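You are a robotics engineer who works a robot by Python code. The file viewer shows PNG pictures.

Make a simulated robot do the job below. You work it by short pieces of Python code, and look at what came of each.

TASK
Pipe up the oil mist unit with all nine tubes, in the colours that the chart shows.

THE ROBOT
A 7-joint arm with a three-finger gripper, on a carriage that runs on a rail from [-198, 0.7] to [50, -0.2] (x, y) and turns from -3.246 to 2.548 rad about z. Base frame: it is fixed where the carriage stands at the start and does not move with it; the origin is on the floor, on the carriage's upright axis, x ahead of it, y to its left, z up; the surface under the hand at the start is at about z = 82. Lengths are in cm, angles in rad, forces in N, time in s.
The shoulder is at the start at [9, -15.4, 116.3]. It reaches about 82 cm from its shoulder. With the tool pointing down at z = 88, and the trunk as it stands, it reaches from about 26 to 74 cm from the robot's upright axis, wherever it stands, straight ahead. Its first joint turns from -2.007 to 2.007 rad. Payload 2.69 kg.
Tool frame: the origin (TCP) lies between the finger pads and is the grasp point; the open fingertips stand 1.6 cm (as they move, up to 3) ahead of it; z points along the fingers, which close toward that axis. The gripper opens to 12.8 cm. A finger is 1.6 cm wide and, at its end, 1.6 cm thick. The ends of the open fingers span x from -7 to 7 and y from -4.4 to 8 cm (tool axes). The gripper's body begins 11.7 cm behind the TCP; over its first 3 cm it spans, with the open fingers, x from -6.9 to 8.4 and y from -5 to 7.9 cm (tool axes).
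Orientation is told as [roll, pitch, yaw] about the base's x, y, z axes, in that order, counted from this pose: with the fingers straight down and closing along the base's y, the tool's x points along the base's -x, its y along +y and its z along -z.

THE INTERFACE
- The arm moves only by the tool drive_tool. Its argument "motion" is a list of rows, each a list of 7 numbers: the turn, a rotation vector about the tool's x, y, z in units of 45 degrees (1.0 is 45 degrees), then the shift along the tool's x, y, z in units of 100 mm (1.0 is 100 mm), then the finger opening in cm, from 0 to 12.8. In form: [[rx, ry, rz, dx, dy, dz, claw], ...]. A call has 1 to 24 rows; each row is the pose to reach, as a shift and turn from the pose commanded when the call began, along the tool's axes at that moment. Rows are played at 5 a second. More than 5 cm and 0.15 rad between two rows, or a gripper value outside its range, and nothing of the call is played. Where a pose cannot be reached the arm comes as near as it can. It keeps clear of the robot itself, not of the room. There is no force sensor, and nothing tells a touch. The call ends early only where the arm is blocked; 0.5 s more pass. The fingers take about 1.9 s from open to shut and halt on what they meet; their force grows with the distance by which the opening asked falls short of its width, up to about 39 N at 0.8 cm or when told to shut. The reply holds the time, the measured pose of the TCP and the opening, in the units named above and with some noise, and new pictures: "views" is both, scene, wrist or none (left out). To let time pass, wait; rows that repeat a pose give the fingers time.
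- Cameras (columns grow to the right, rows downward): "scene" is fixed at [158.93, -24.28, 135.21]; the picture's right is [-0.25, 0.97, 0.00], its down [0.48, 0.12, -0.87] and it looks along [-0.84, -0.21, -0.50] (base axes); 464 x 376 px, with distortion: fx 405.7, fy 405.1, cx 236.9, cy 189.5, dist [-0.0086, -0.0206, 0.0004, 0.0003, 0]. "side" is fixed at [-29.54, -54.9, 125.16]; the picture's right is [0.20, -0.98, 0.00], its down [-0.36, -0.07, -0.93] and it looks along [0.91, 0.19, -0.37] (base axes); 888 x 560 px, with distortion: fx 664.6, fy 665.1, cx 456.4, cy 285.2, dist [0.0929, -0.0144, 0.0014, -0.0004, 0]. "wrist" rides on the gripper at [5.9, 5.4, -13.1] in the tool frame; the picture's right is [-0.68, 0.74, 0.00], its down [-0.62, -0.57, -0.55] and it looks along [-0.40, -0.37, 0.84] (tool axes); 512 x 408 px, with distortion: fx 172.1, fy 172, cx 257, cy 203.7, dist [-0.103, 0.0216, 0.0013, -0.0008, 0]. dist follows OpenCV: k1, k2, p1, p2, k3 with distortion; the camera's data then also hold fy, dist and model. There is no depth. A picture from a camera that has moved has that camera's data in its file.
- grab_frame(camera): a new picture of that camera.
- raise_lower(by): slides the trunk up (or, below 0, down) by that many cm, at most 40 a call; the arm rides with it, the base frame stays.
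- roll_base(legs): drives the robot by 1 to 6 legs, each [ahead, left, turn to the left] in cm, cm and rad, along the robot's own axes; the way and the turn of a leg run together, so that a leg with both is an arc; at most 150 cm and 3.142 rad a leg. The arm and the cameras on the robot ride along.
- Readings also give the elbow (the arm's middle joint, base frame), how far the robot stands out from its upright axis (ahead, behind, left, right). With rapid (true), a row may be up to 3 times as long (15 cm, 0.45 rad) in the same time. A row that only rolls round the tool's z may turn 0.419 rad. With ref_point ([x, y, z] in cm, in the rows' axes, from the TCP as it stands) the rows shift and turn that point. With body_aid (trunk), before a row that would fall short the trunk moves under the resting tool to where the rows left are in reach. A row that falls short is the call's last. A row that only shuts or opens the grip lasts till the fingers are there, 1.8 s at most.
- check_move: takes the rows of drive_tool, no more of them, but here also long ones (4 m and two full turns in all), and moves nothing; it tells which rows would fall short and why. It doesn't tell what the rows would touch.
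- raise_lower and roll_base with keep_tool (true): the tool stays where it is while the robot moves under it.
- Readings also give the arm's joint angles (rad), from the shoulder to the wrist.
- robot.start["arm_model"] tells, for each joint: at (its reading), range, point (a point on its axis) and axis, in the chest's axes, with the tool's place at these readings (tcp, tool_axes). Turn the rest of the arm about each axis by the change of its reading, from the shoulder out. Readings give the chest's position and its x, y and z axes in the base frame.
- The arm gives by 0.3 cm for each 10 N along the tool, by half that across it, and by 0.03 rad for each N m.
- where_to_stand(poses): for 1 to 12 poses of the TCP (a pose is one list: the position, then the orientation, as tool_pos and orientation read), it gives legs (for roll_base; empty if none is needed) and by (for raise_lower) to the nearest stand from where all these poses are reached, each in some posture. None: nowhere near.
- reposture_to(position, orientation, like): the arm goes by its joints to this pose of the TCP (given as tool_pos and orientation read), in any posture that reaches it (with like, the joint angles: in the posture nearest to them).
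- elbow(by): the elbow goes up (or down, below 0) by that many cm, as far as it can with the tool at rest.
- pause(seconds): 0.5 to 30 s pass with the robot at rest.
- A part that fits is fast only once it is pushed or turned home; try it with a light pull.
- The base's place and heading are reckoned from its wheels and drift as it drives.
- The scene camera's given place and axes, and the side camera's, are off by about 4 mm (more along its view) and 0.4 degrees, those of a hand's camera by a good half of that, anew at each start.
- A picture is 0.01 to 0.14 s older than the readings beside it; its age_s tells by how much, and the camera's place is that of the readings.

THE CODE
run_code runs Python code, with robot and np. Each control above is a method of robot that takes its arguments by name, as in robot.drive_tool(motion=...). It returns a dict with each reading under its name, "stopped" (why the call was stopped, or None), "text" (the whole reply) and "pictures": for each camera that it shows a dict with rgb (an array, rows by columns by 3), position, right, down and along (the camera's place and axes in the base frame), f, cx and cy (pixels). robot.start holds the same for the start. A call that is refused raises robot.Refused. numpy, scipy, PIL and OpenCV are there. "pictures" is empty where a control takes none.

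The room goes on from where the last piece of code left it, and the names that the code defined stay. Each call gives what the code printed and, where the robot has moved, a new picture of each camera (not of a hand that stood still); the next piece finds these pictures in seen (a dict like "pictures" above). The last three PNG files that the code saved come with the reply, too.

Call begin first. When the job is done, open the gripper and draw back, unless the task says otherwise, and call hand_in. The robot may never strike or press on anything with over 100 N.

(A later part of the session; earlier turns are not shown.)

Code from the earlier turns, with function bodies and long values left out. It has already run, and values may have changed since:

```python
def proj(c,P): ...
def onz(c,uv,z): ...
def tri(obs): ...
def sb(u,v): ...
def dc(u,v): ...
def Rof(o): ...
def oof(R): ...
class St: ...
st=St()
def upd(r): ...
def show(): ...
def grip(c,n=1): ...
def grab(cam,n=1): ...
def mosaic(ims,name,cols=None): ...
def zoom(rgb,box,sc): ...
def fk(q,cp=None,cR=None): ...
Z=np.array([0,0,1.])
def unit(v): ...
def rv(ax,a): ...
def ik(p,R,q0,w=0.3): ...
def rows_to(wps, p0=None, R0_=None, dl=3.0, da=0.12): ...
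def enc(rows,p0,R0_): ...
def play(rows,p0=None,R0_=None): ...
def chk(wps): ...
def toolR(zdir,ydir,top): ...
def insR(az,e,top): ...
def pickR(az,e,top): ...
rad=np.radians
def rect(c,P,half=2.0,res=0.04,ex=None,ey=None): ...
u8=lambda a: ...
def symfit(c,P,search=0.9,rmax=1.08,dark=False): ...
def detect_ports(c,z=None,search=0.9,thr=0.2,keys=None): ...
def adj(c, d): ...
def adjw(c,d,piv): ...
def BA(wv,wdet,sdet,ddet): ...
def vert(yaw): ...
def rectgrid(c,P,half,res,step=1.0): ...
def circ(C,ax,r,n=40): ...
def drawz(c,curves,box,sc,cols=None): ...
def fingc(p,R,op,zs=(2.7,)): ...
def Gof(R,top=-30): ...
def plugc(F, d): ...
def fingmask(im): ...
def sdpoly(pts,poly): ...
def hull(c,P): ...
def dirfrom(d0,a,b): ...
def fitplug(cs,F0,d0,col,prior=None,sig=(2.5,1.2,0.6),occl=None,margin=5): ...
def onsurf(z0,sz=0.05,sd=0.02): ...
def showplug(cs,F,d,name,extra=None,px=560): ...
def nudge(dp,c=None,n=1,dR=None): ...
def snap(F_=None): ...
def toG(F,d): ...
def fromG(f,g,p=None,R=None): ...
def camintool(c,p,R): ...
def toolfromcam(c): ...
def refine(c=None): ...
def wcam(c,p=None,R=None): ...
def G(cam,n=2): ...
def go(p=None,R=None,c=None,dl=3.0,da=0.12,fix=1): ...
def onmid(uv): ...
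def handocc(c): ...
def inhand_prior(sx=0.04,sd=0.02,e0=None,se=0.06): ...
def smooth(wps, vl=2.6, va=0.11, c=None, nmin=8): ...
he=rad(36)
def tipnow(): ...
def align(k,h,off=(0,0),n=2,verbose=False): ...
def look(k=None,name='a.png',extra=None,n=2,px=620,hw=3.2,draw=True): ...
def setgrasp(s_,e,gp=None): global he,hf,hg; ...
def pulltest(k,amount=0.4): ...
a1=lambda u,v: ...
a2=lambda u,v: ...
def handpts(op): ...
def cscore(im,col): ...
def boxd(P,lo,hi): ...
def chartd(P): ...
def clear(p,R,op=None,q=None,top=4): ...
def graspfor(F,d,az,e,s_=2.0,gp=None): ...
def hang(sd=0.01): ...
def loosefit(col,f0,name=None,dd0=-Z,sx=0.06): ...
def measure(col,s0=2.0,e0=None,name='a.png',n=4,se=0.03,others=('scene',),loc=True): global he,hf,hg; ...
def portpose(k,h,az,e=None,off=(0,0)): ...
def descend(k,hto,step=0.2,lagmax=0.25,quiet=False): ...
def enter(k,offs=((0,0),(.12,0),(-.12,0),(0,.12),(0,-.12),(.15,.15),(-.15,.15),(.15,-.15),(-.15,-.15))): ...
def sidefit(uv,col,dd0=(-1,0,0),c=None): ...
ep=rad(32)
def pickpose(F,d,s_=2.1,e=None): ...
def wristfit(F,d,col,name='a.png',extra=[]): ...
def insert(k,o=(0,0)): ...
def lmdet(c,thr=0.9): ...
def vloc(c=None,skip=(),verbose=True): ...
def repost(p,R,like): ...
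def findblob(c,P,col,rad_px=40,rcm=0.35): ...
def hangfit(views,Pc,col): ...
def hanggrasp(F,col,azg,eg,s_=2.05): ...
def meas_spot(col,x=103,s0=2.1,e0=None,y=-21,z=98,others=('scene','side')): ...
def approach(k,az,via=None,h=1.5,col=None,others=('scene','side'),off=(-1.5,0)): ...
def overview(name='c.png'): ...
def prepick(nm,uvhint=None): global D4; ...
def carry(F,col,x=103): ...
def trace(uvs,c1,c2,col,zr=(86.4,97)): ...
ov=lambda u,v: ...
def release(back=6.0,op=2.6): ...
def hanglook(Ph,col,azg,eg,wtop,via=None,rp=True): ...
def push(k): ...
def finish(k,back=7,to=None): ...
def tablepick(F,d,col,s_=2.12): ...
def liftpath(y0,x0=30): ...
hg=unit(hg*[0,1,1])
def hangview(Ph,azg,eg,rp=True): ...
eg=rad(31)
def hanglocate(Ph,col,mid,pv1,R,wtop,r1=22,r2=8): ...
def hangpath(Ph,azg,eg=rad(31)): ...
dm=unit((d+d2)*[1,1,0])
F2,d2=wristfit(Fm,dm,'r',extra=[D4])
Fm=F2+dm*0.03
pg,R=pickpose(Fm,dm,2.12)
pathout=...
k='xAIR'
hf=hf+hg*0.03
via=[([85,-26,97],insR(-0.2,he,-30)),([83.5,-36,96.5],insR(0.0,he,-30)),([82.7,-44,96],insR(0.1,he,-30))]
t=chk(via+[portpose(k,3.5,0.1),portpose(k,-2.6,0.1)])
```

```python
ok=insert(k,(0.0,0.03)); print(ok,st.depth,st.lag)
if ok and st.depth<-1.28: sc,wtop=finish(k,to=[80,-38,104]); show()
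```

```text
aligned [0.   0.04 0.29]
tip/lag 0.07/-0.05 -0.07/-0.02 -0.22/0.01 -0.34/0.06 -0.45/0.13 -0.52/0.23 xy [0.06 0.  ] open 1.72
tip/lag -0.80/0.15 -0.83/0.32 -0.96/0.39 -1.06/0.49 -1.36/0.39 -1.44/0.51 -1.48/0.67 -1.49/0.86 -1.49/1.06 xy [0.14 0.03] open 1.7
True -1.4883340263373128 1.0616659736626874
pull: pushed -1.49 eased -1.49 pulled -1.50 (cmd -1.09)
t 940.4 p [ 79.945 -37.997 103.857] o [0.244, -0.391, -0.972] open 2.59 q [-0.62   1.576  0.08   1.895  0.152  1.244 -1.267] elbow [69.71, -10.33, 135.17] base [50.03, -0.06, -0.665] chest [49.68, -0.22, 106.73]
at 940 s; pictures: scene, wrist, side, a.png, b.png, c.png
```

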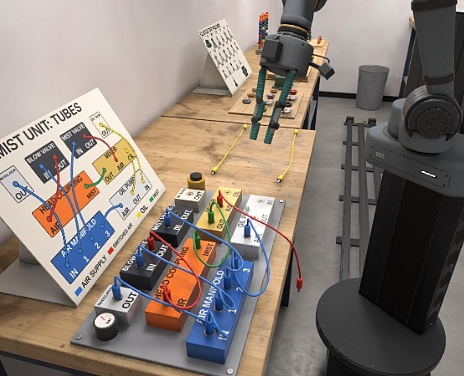

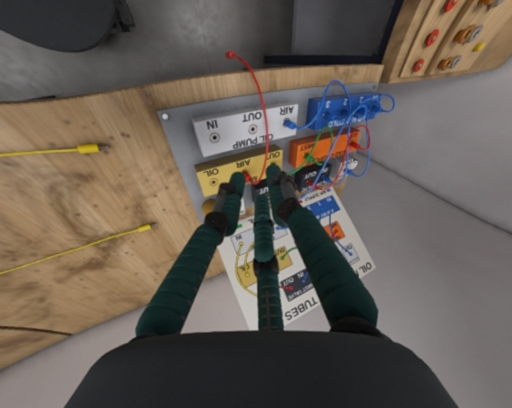

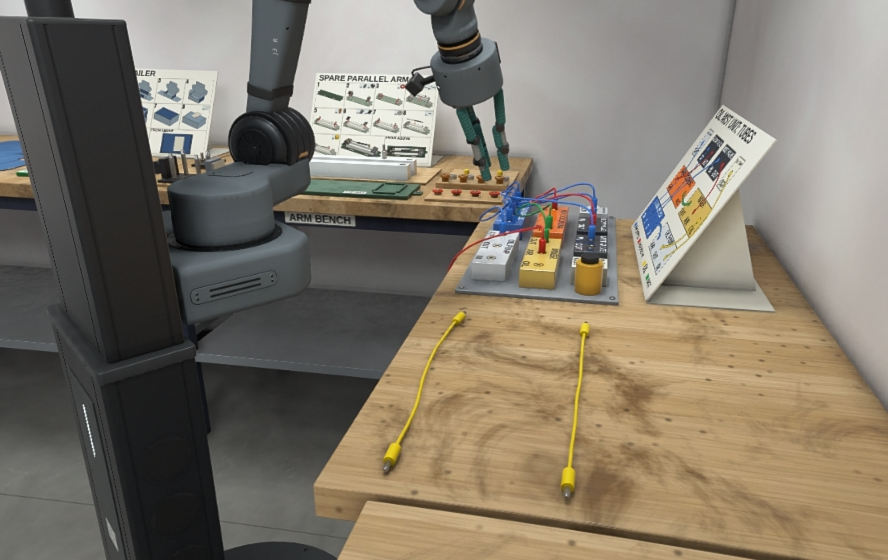

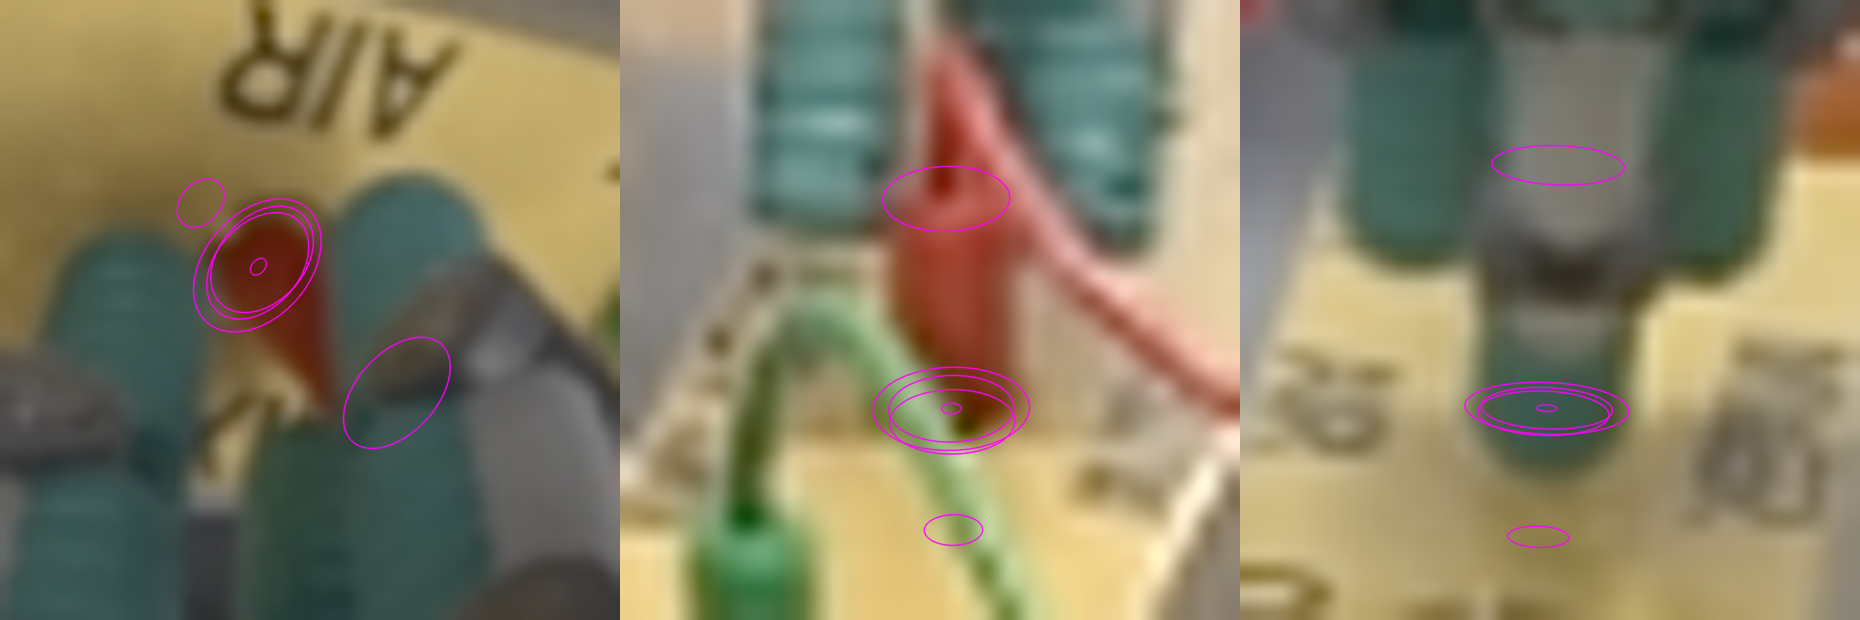

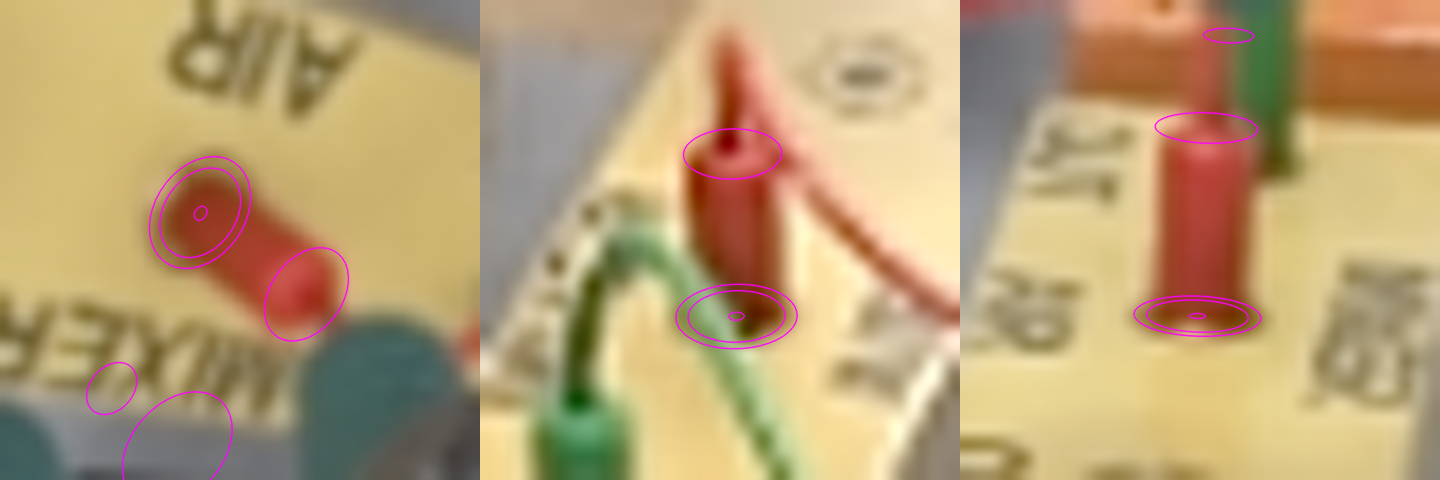

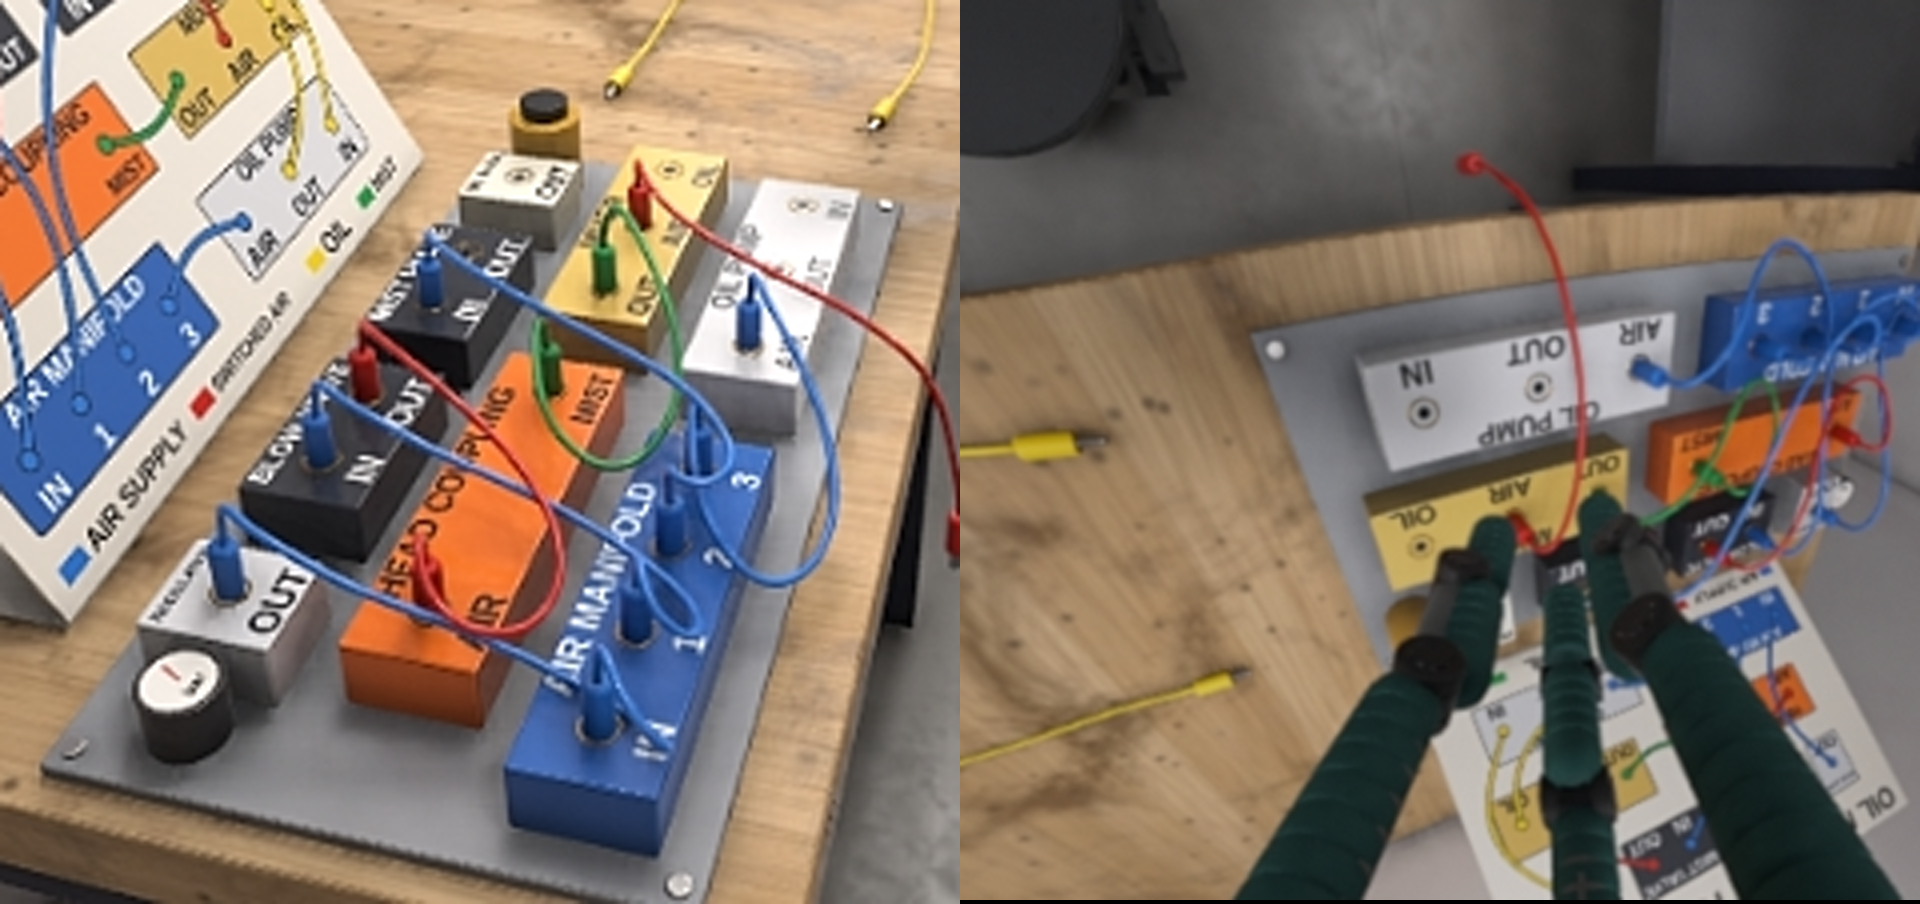

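```python
Ph,res=tri([(sc,(299.6,283)),(wtop,(229.7,54.5))]); print(Ph,res)
setgrasp(2.05,eg,np.array([0,-.83,2.42]))
for az in (-1.0,-1.2,-1.4,-1.6,-1.8,-2.0):
    mid,pv1,p,R=hangpath(Ph,az)
    t=chk([([90,-22,102],insR(max(az,-1.0),rad(26),-30)),(mid,R),(pv1,R),(p,R),(p+[0,2,8],R),([88,-24.5,95],insR(-0.9,he,-30)),([88,-25.5,97],insR(-0.5,he,-30)),([86,-42,102],insR(-0.1,he,-30)),portpose('vOUT',4,0.1),portpose('vOUT',-2.6,0.1)])
    print(az,pv1.round(1),t[:200].replace('\n',' '),clear(p,R,op=3.4,top=2))
```

```text
[ 89.381 -27.339  71.574] [array([-0.3, -0. ]), array([-0.1, -0.4])]
-1.0 [ 81.5 -20.5  72. ] would fall short: row 2, 3, 4, 5, 6 (row 2: the arm would meet the robot's body; short by 3.0 cm and 0.017 rad; another posture of the arm reaches the last pose; with body_aid the robot looks for a pl [(2.2, 'bench', 'fing'), (3.0, 'frame', 'fing')]
-1.2 [ 83.  -19.1  72. ] would fall short: row 2, 3, 4, 5, 6 (row 2: the arm would meet the robot's body; short by 1.0 cm and 0.017 rad; another posture of the arm reaches the last pose; with body_aid the robot looks for a pl [(2.6, 'bench', 'fing'), (3.4, 'frame', 'fing')]
-1.4 [ 84.7 -18.   72. ] would fall short: row 3, 4, 5, 6 (row 3: the arm would meet the robot's body; short by 13.7 cm and 0.0 rad; another posture of the arm reaches the last pose; with body_aid the robot looks for a place  [(3.0, 'bench', 'fing'), (3.8, 'frame', 'fing')]
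-1.6 [ 86.7 -17.3  72. ] would fall short: row 3, 4, 6 (row 3: the arm would meet the robot's body; short by 8.5 cm and 0.0 rad; another posture of the arm reaches the last pose; with body_aid the robot looks for a place from [(3.4, 'bench', 'fing'), (4.1, 'frame', 'fing')]
-1.8 [ 88.7 -16.9  72. ] would fall short: row 6 (row 6: joint 4 at its end (1 is at the shoulder); short by 1.3 cm and 0.087 rad; another posture of the arm reaches the last pose; with body_aid the robot looks for a place fr [(2.9, 'bench', 'fing'), (3.7, 'frame', 'fing')]
-2.0 [ 90.8 -17.   72. ] would fall short: row 6 (row 6: joint 4 at its end (1 is at the shoulder); short by 1.3 cm and 0.105 rad; another posture of the arm reaches the last pose; with body_aid the robot looks for a place fr [(2.5, 'bench', 'fing'), (3.3, 'frame', 'fing')]
at 940 s; pictures: scene, wrist, side
```

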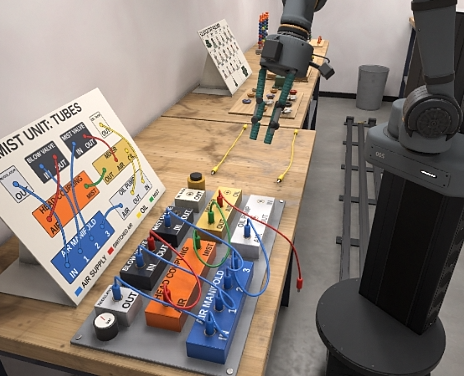

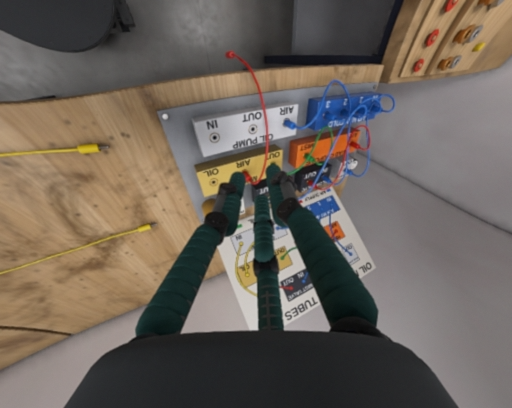

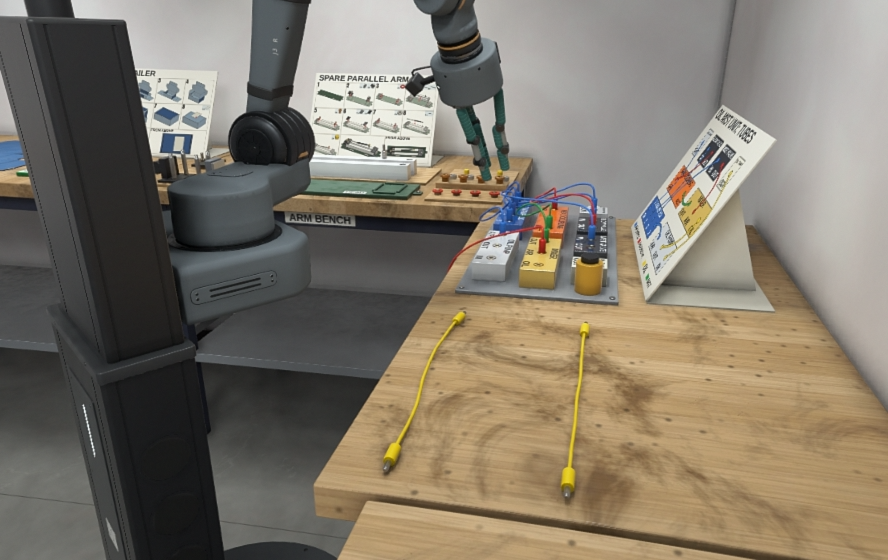

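```python
Rr=insR(-0.6,rad(24),-30); smooth([([92,-26,110],Rr)]); show()
repost([92,-26,110],Rr,[1.1,-1.4,0.0,1.9,-0.3,0.9,0.4])
def hangtest(Ph,k2,azs,az2=0.1):
    for az in azs:
        mid,pv1,p,R=hangpath(Ph,az); x=Ph[0]
        t=chk([(mid+[2,0,10],R),(mid,R),(pv1,R),(p,R),(p+[0,2,8],R),([x+1,-24,97],insR(az+0.4,he,-30)),([x,-25.5,98],insR(-0.6,he,-30)),([x-3,-40,102],insR(min(az2,-0.1),he,-30)),portpose(k2,4,az2),portpose(k2,-2.6,az2)])
        print(az,pv1.round(1),t[:200].replace('\n',' '),clear(p,R,op=3.4,top=2))
hangtest(Ph,'vOUT',(-1.2,-1.4,-1.6,-1.8,-2.0))
```

```text
t 943.4 p [ 92.101 -25.98  110.079] o [0.212, -0.362, -1.159] open 2.59 q [-0.976  1.3   -0.094  1.813 -0.162  1.222 -0.265] elbow [69.87, 0.18, 135.54] base [50.03, -0.06, -0.665] chest [49.69, -0.24, 106.73]
t 948.6 p [ 91.933 -25.922 109.901] o [0.224, -0.357, -1.163] open 2.59 q [ 0.759 -1.421 -0.044  1.759 -0.613  1.278  0.843] elbow [58.85, -19.39, 135.75] base [50.03, -0.06, -0.665] chest [49.83, -0.17, 106.6]
-1.2 [ 83.  -19.1  72. ] would fall short: row 3 (row 3: joint 2, 7 at its end (1 is at the shoulder); short by 7.0 cm and 0.017 rad; another posture of the arm reaches the last pose; with body_aid the robot looks for a place [(2.6, 'bench', 'fing'), (3.4, 'frame', 'fing')]
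-1.4 [ 84.7 -18.   72. ] every row is in reach [(3.0, 'bench', 'fing'), (3.8, 'frame', 'fing')]
-1.6 [ 86.7 -17.3  72. ] every row is in reach [(3.4, 'bench', 'fing'), (4.1, 'frame', 'fing')]
-1.8 [ 88.7 -16.9  72. ] every row is in reach [(2.9, 'bench', 'fing'), (3.7, 'frame', 'fing')]
-2.0 [ 90.8 -17.   72. ] every row is in reach [(2.5, 'bench', 'fing'), (3.3, 'frame', 'fing')]
at 949 s; pictures: scene, wrist, side
```

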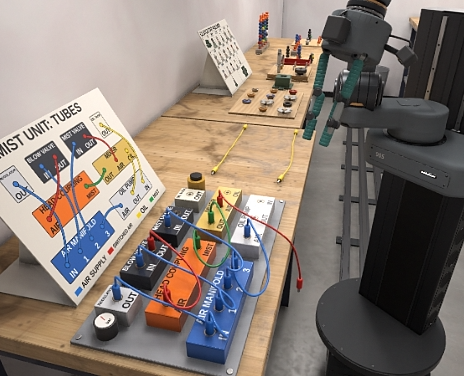

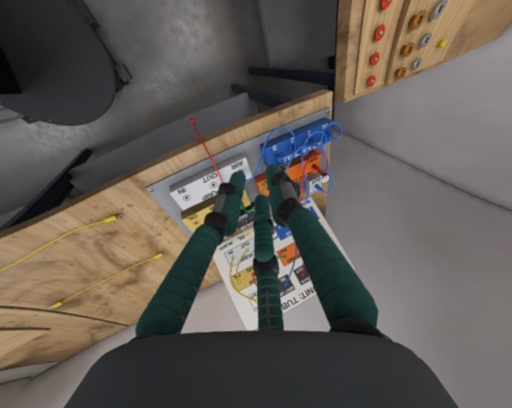

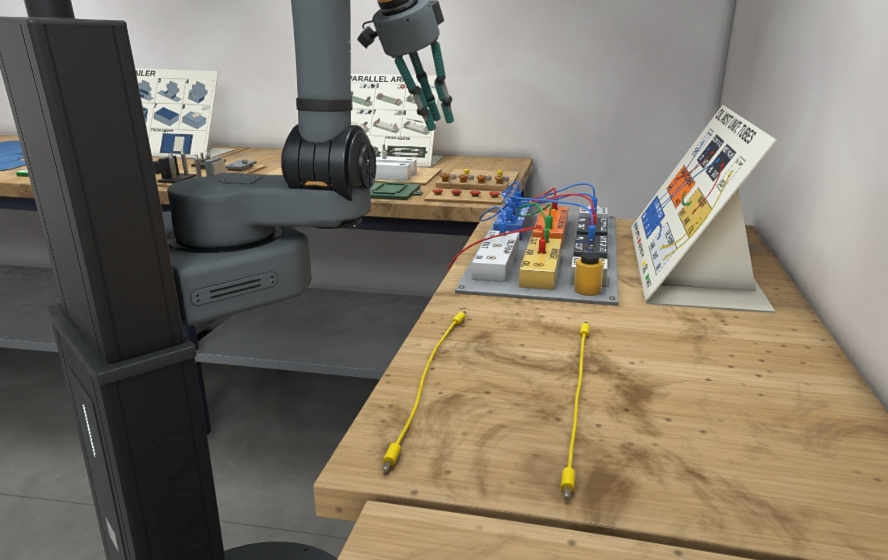

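```python
azg=-1.65; mid,pv1,pg_,Rg_=hangpath(Ph,azg)
smooth([(mid+[2,0,10],Rg_)]); show(); t=chk([(mid,Rg_),(pv1,Rg_),(pg_,Rg_)]); print(t)
if t.startswith('every'): F=hanglocate(Ph,'r',mid,pv1,Rg_,wtop)
```

```text
t 952.1 p [ 88.244 -14.161 100.049] o [0.293, -0.465, -2.242] open 2.59 q [ 0.55  -1.787  0.344  1.74  -0.953  1.71   2.365] elbow [70.89, -11.76, 132.64] base [50.03, -0.06, -0.665] chest [49.9, -0.18, 106.47]
every row is in reach
t 956.6 p [ 87.125 -17.22   71.973] o [0.294, -0.462, -2.241] open 3.41 q [ 0.904 -2.032  1.077  1.744 -0.934  0.878  3.03 ] elbow [78.57, -7.37, 116.98] base [50.03, -0.06, -0.665] chest [49.75, -0.26, 106.42]
[[331.109 170.206]] [333.099 170.877] 0.7246155276347708 [229.937  54.302] 0.8617722821831251 [ 89.395 -27.396  71.803] [array([-0.2,  0.2]), array([0.1, 0.1])]
hang fit [ 89.434 -27.369  70.386] 0.07
at 958 s; pictures: scene, wrist, side, a.png
```

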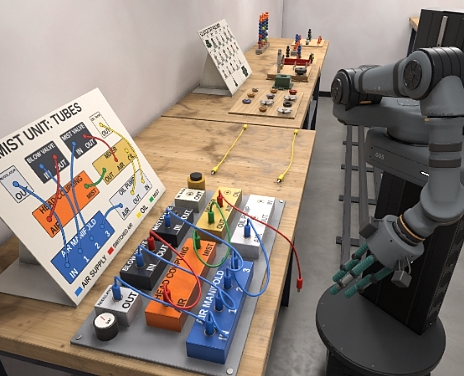

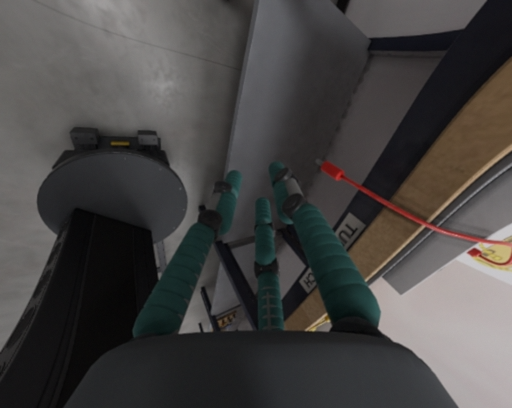

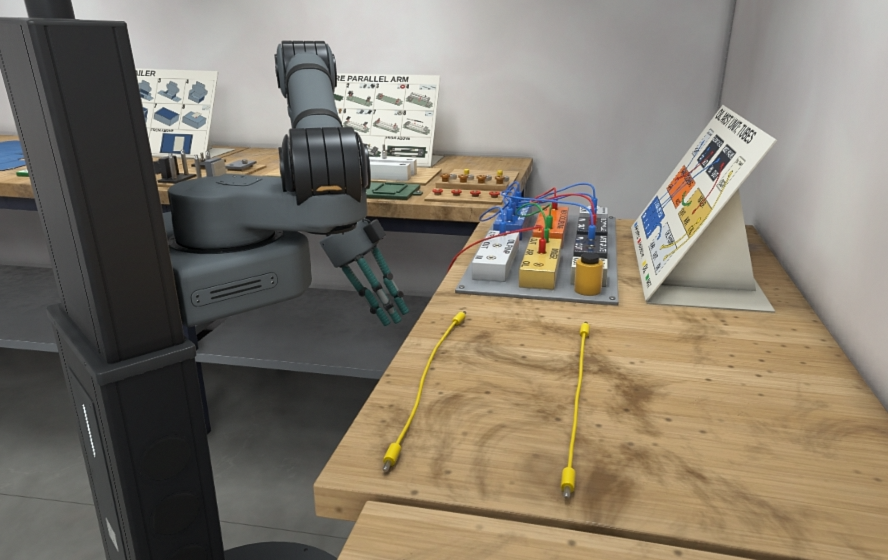

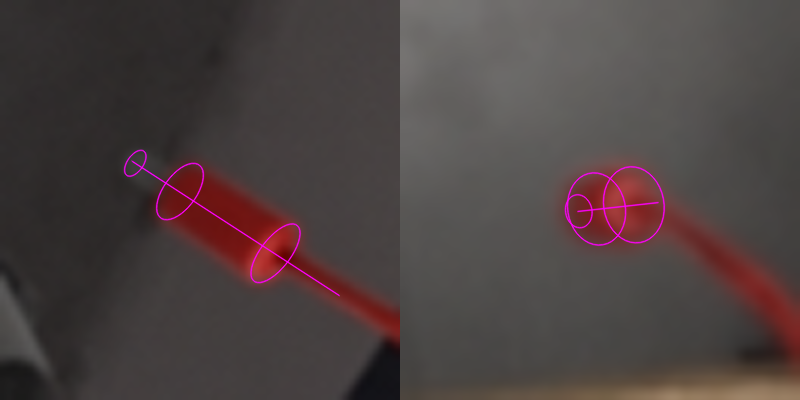

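```python
ok=hanggrasp(F,'r',azg,eg); print(ok); show()
```

```text
every row is in reach [(3.2, 'bench', 'fing'), (3.9, 'frame', 'fing'), (9.8, 'blocks', 'fing'), (13.1, 'pAIR', 'body')]
open [-0.033 -0.009  0.046] 0.07
loose [-0.024  0.336  4.03 ] [-0.014  0.506  0.862] 0.11
loose [-0.012  0.214  4.358] [-0.007  0.508  0.861] 0.11
loose [-0.007  0.207  4.166] [-0.005  0.509  0.861] 0.1
open 1.68
True
t 973.3 p [ 89.54 -25.5   74.2 ] o [0.292, -0.459, -2.246] open 1.68 q [ 0.976 -1.868  1.023  1.737 -1.044  0.862  2.887] elbow [79.04, -13.84, 118.43] base [50.03, -0.06, -0.665] chest [49.77, -0.26, 106.42]
at 973 s; pictures: scene, wrist, side, b.png
```

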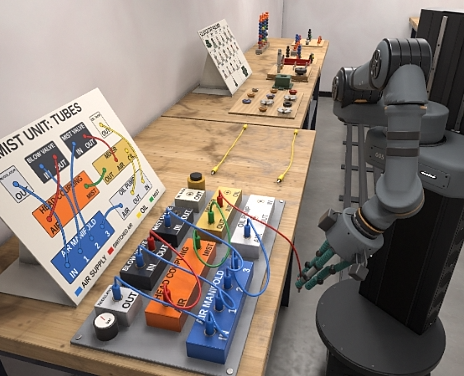

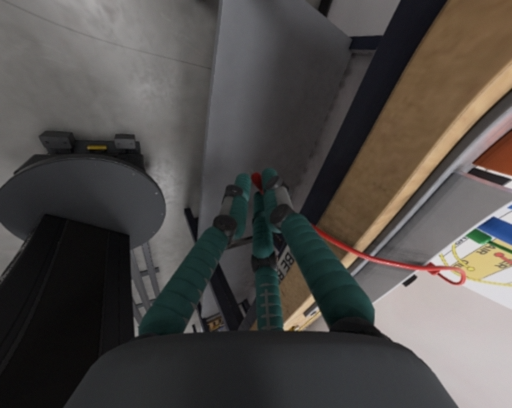

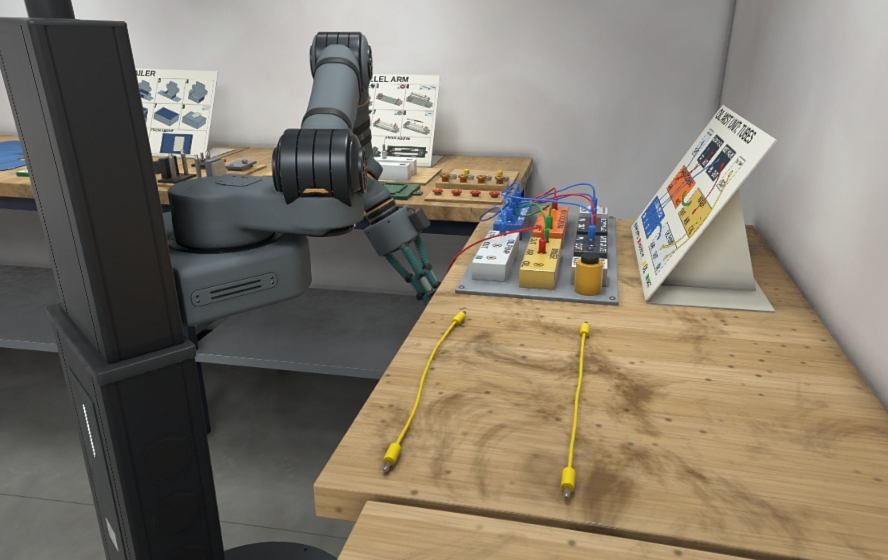

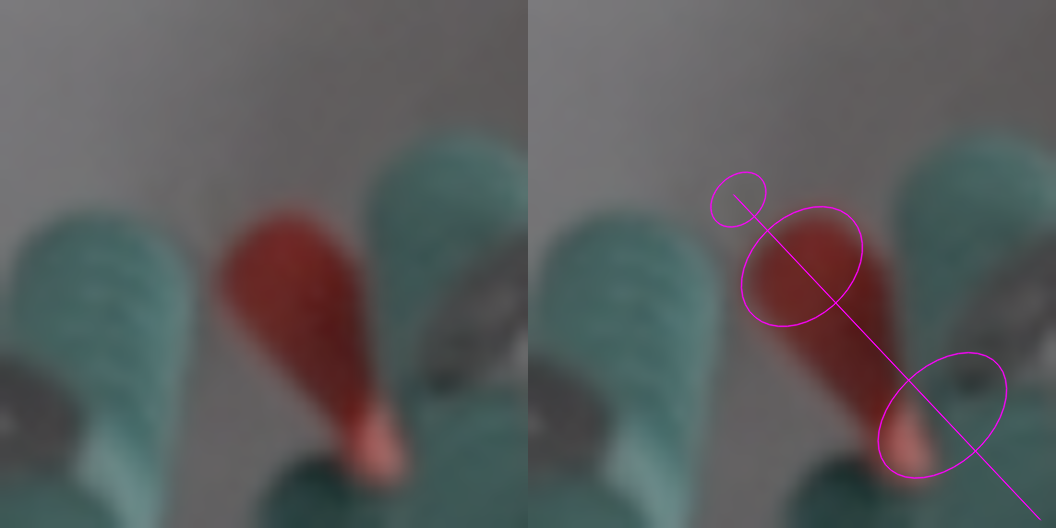

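```python
path=[([89.7,-23.5,82],st.R.copy()),([90,-24,96],insR(-1.25,he,-30))]
t=chk(path+[([89,-25.5,97],insR(-0.5,he,-30))]); print(t)
if t.startswith('every') and smooth(path): meas_spot('r',89,e0=eg,y=-25.5,z=97); show()
```

```text
every row is in reach
 vloc ['pIN', 'tOUT'] 1 [ 0.02 -0.04  0.03] [-0.2  0.1  0.6] rms 0.56
f [0.053 0.252 4.219] e 29.4 lat 1.3 tip x 0.08 n -1.99 s 4.95 pinch s 2.20 z 2.30 3rd clear 0.22 err 0.15 open 1.68
t 980.6 p [ 89.036 -25.536  97.092] o [0.289, -0.465, -1.081] open 1.68 q [ 1.058 -1.756  0.058  2.292 -0.834  0.469  1.534] elbow [57.4, -19.45, 134.92] base [50.03, -0.06, -0.665] chest [49.77, -0.26, 106.42]
at 981 s; pictures: scene, wrist, side, b.png
```

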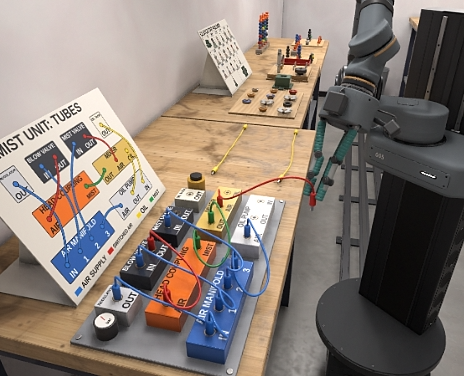

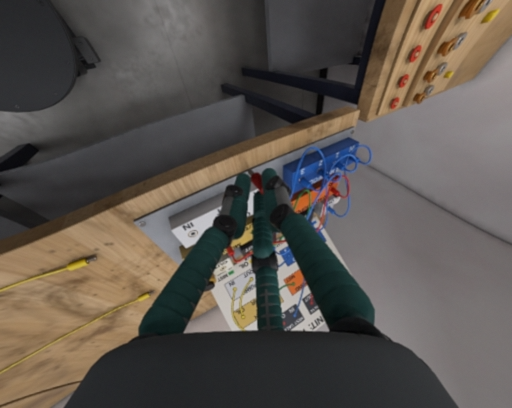

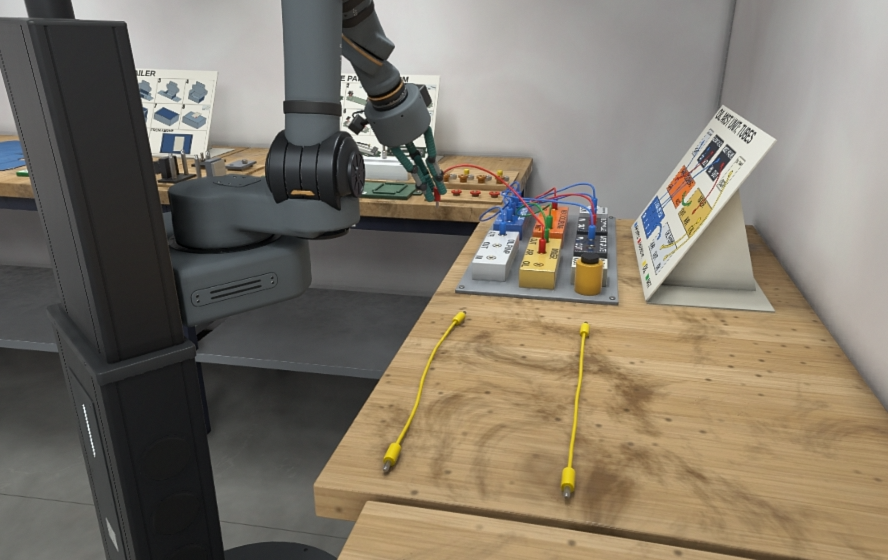

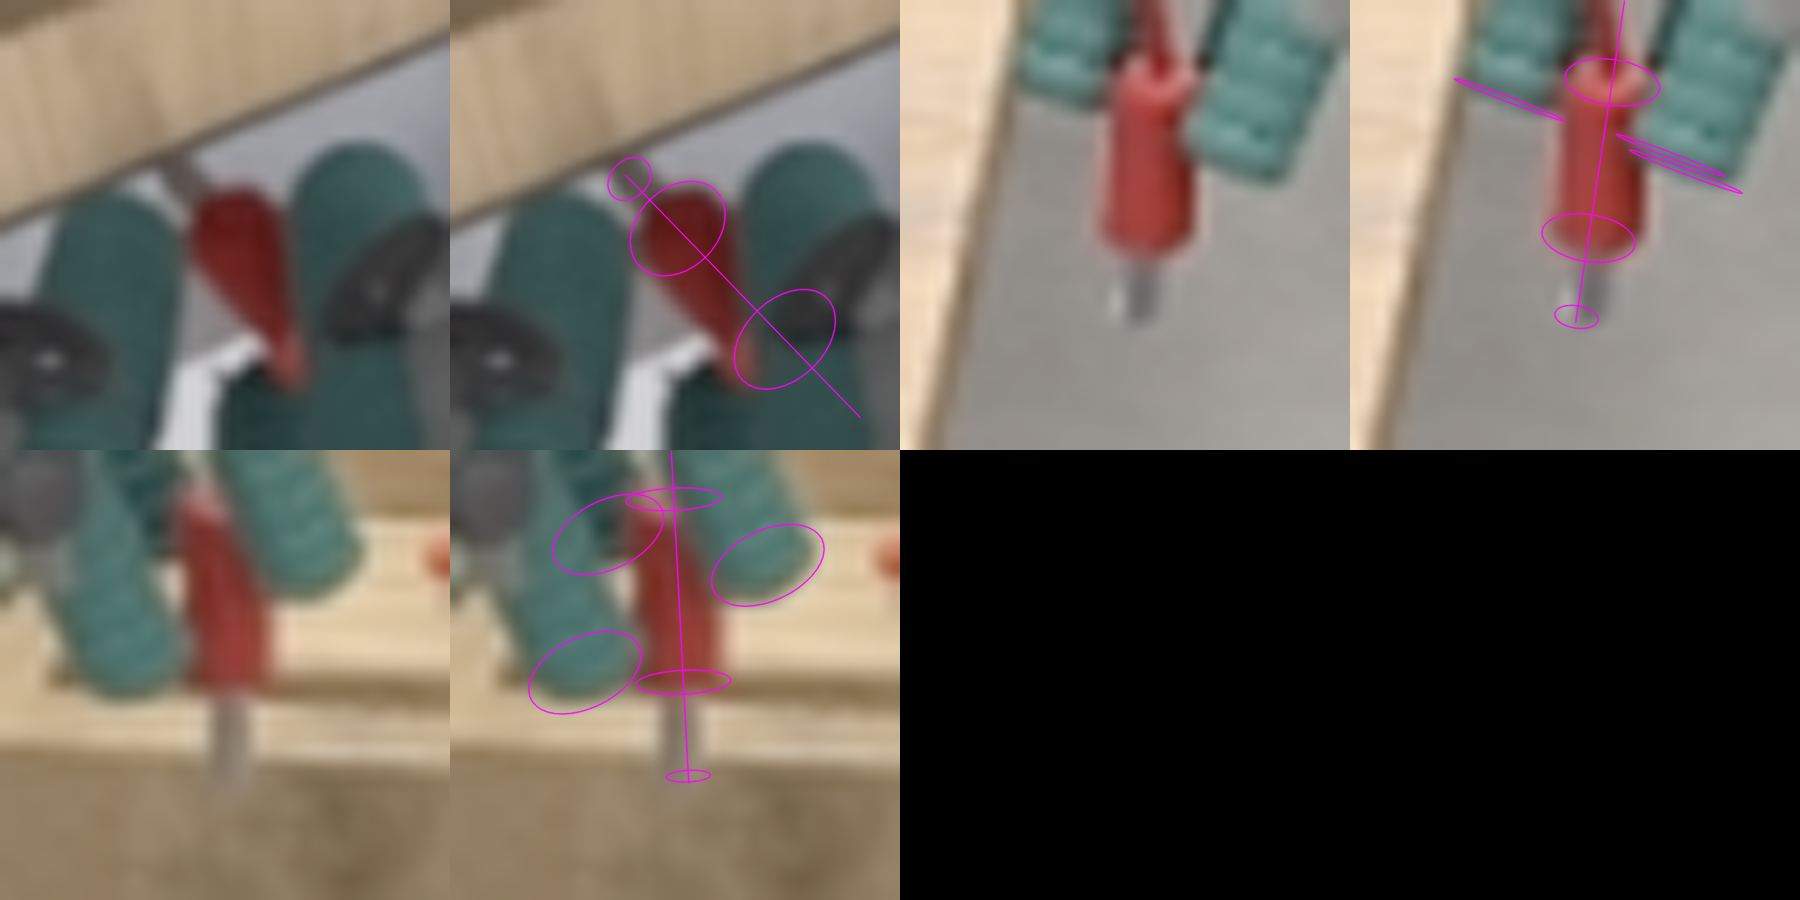

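```python
k='vOUT'; hf=hf+hg*0.03
via=[([84,-34,104],insR(-0.2,he,-30)),([81,-46,106],insR(0.1,he,-30)),([85,-55,102],insR(0.1,he,-30))]
t=chk(via+[portpose(k,3.5,0.1),portpose(k,-2.6,0.1)]); print(t)
if t.startswith('every'): approach(k,0.1,via=via,off=(-0.5,0))
```

```text
every row is in reach
every row is in reach [(0.7, 'blocks', 'fing'), (4.0, 'vIN', 'fing'), (4.9, 'bench', 'fing'), (5.7, 'tank', 'fing')]
t 988.6 p [ 87.816 -55.721  93.007] o [0.286, -0.429, -0.493] open 1.68 q [ 1.204 -0.866  0.796  1.215  0.251  1.143 -1.175] elbow [62.18, -38.37, 124.09] base [50.03, -0.06, -0.665] chest [49.76, -0.24, 106.55]
aligned [0.03 0.03 0.51]
at 990 s; pictures: scene, wrist, side, a.png
```

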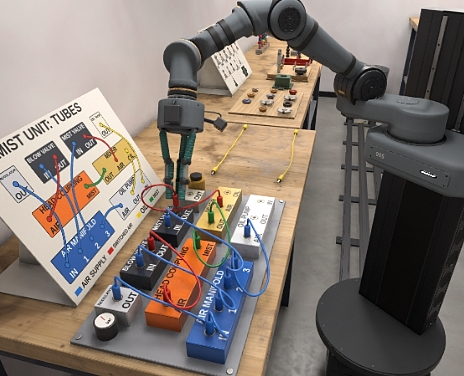

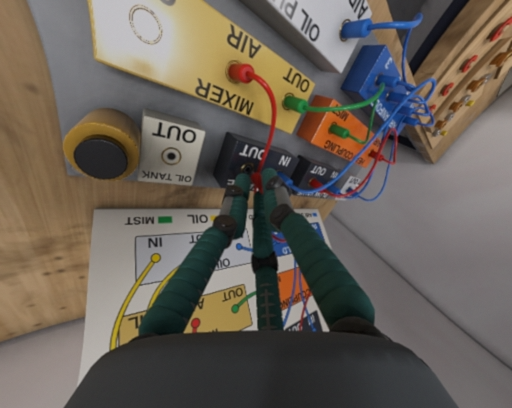

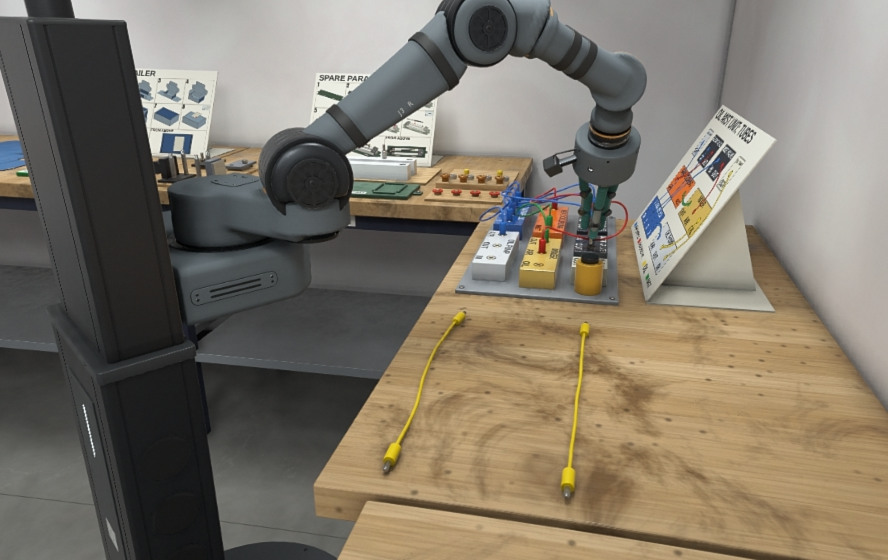

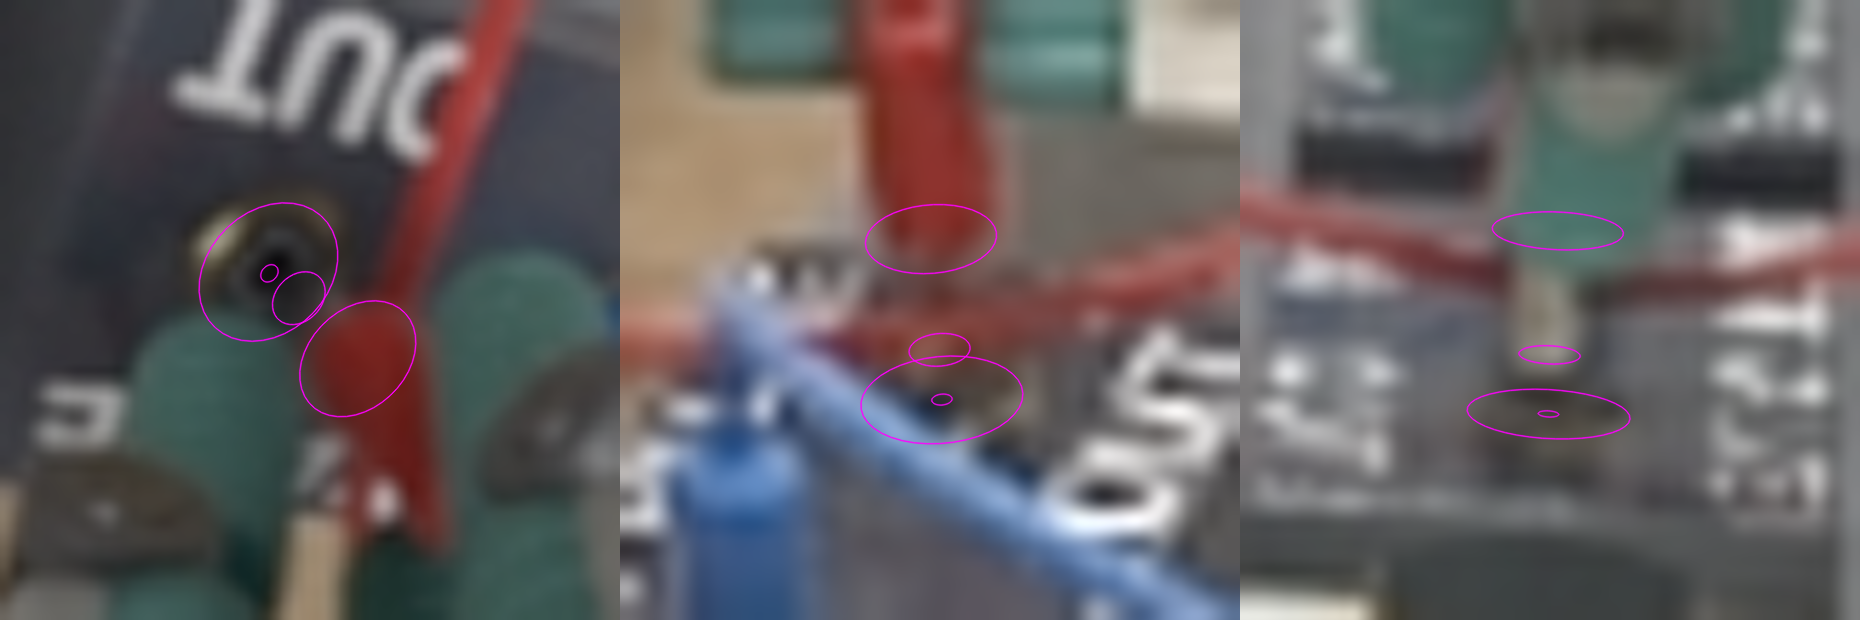

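```python
def views(name='a.png',ctr=(88,-50,90),hw=16):
    cs=[G('scene',2),G('side',2)]; ims=[]
    for c in cs:
        uv=proj(c,[np.array(ctr,float)])[0]; h=int(hw*c['f']/((np.array(ctr)-c['position'])@c['along'])); ims.append(zoom(c['rgb'],(uv[0]-h,uv[1]-h,uv[0]+h,uv[1]+h),320/h))
    w=G('wrist',2); ims.append(zoom(w['rgb'],(130,20,390,280),640/260)); mosaic(ims,name)
smooth([portpose(k,7,0.1)],vl=2); views('a.png')
smooth([portpose(k,8,-0.6,off=(4,2))],vl=2); views('b.png')
smooth([portpose(k,4,-0.6,off=(0,0))],vl=2); views('c.png'); print(clear(*portpose(k,-1.4,-0.6)))
```

```text
[(0.7, 'blocks', 'fing'), (3.6, 'vIN', 'fing'), (4.9, 'bench', 'fing'), (5.3, 'xAIR', 'fing')]
at 997 s; pictures: scene, wrist, side, a.png, b.png, c.png
```

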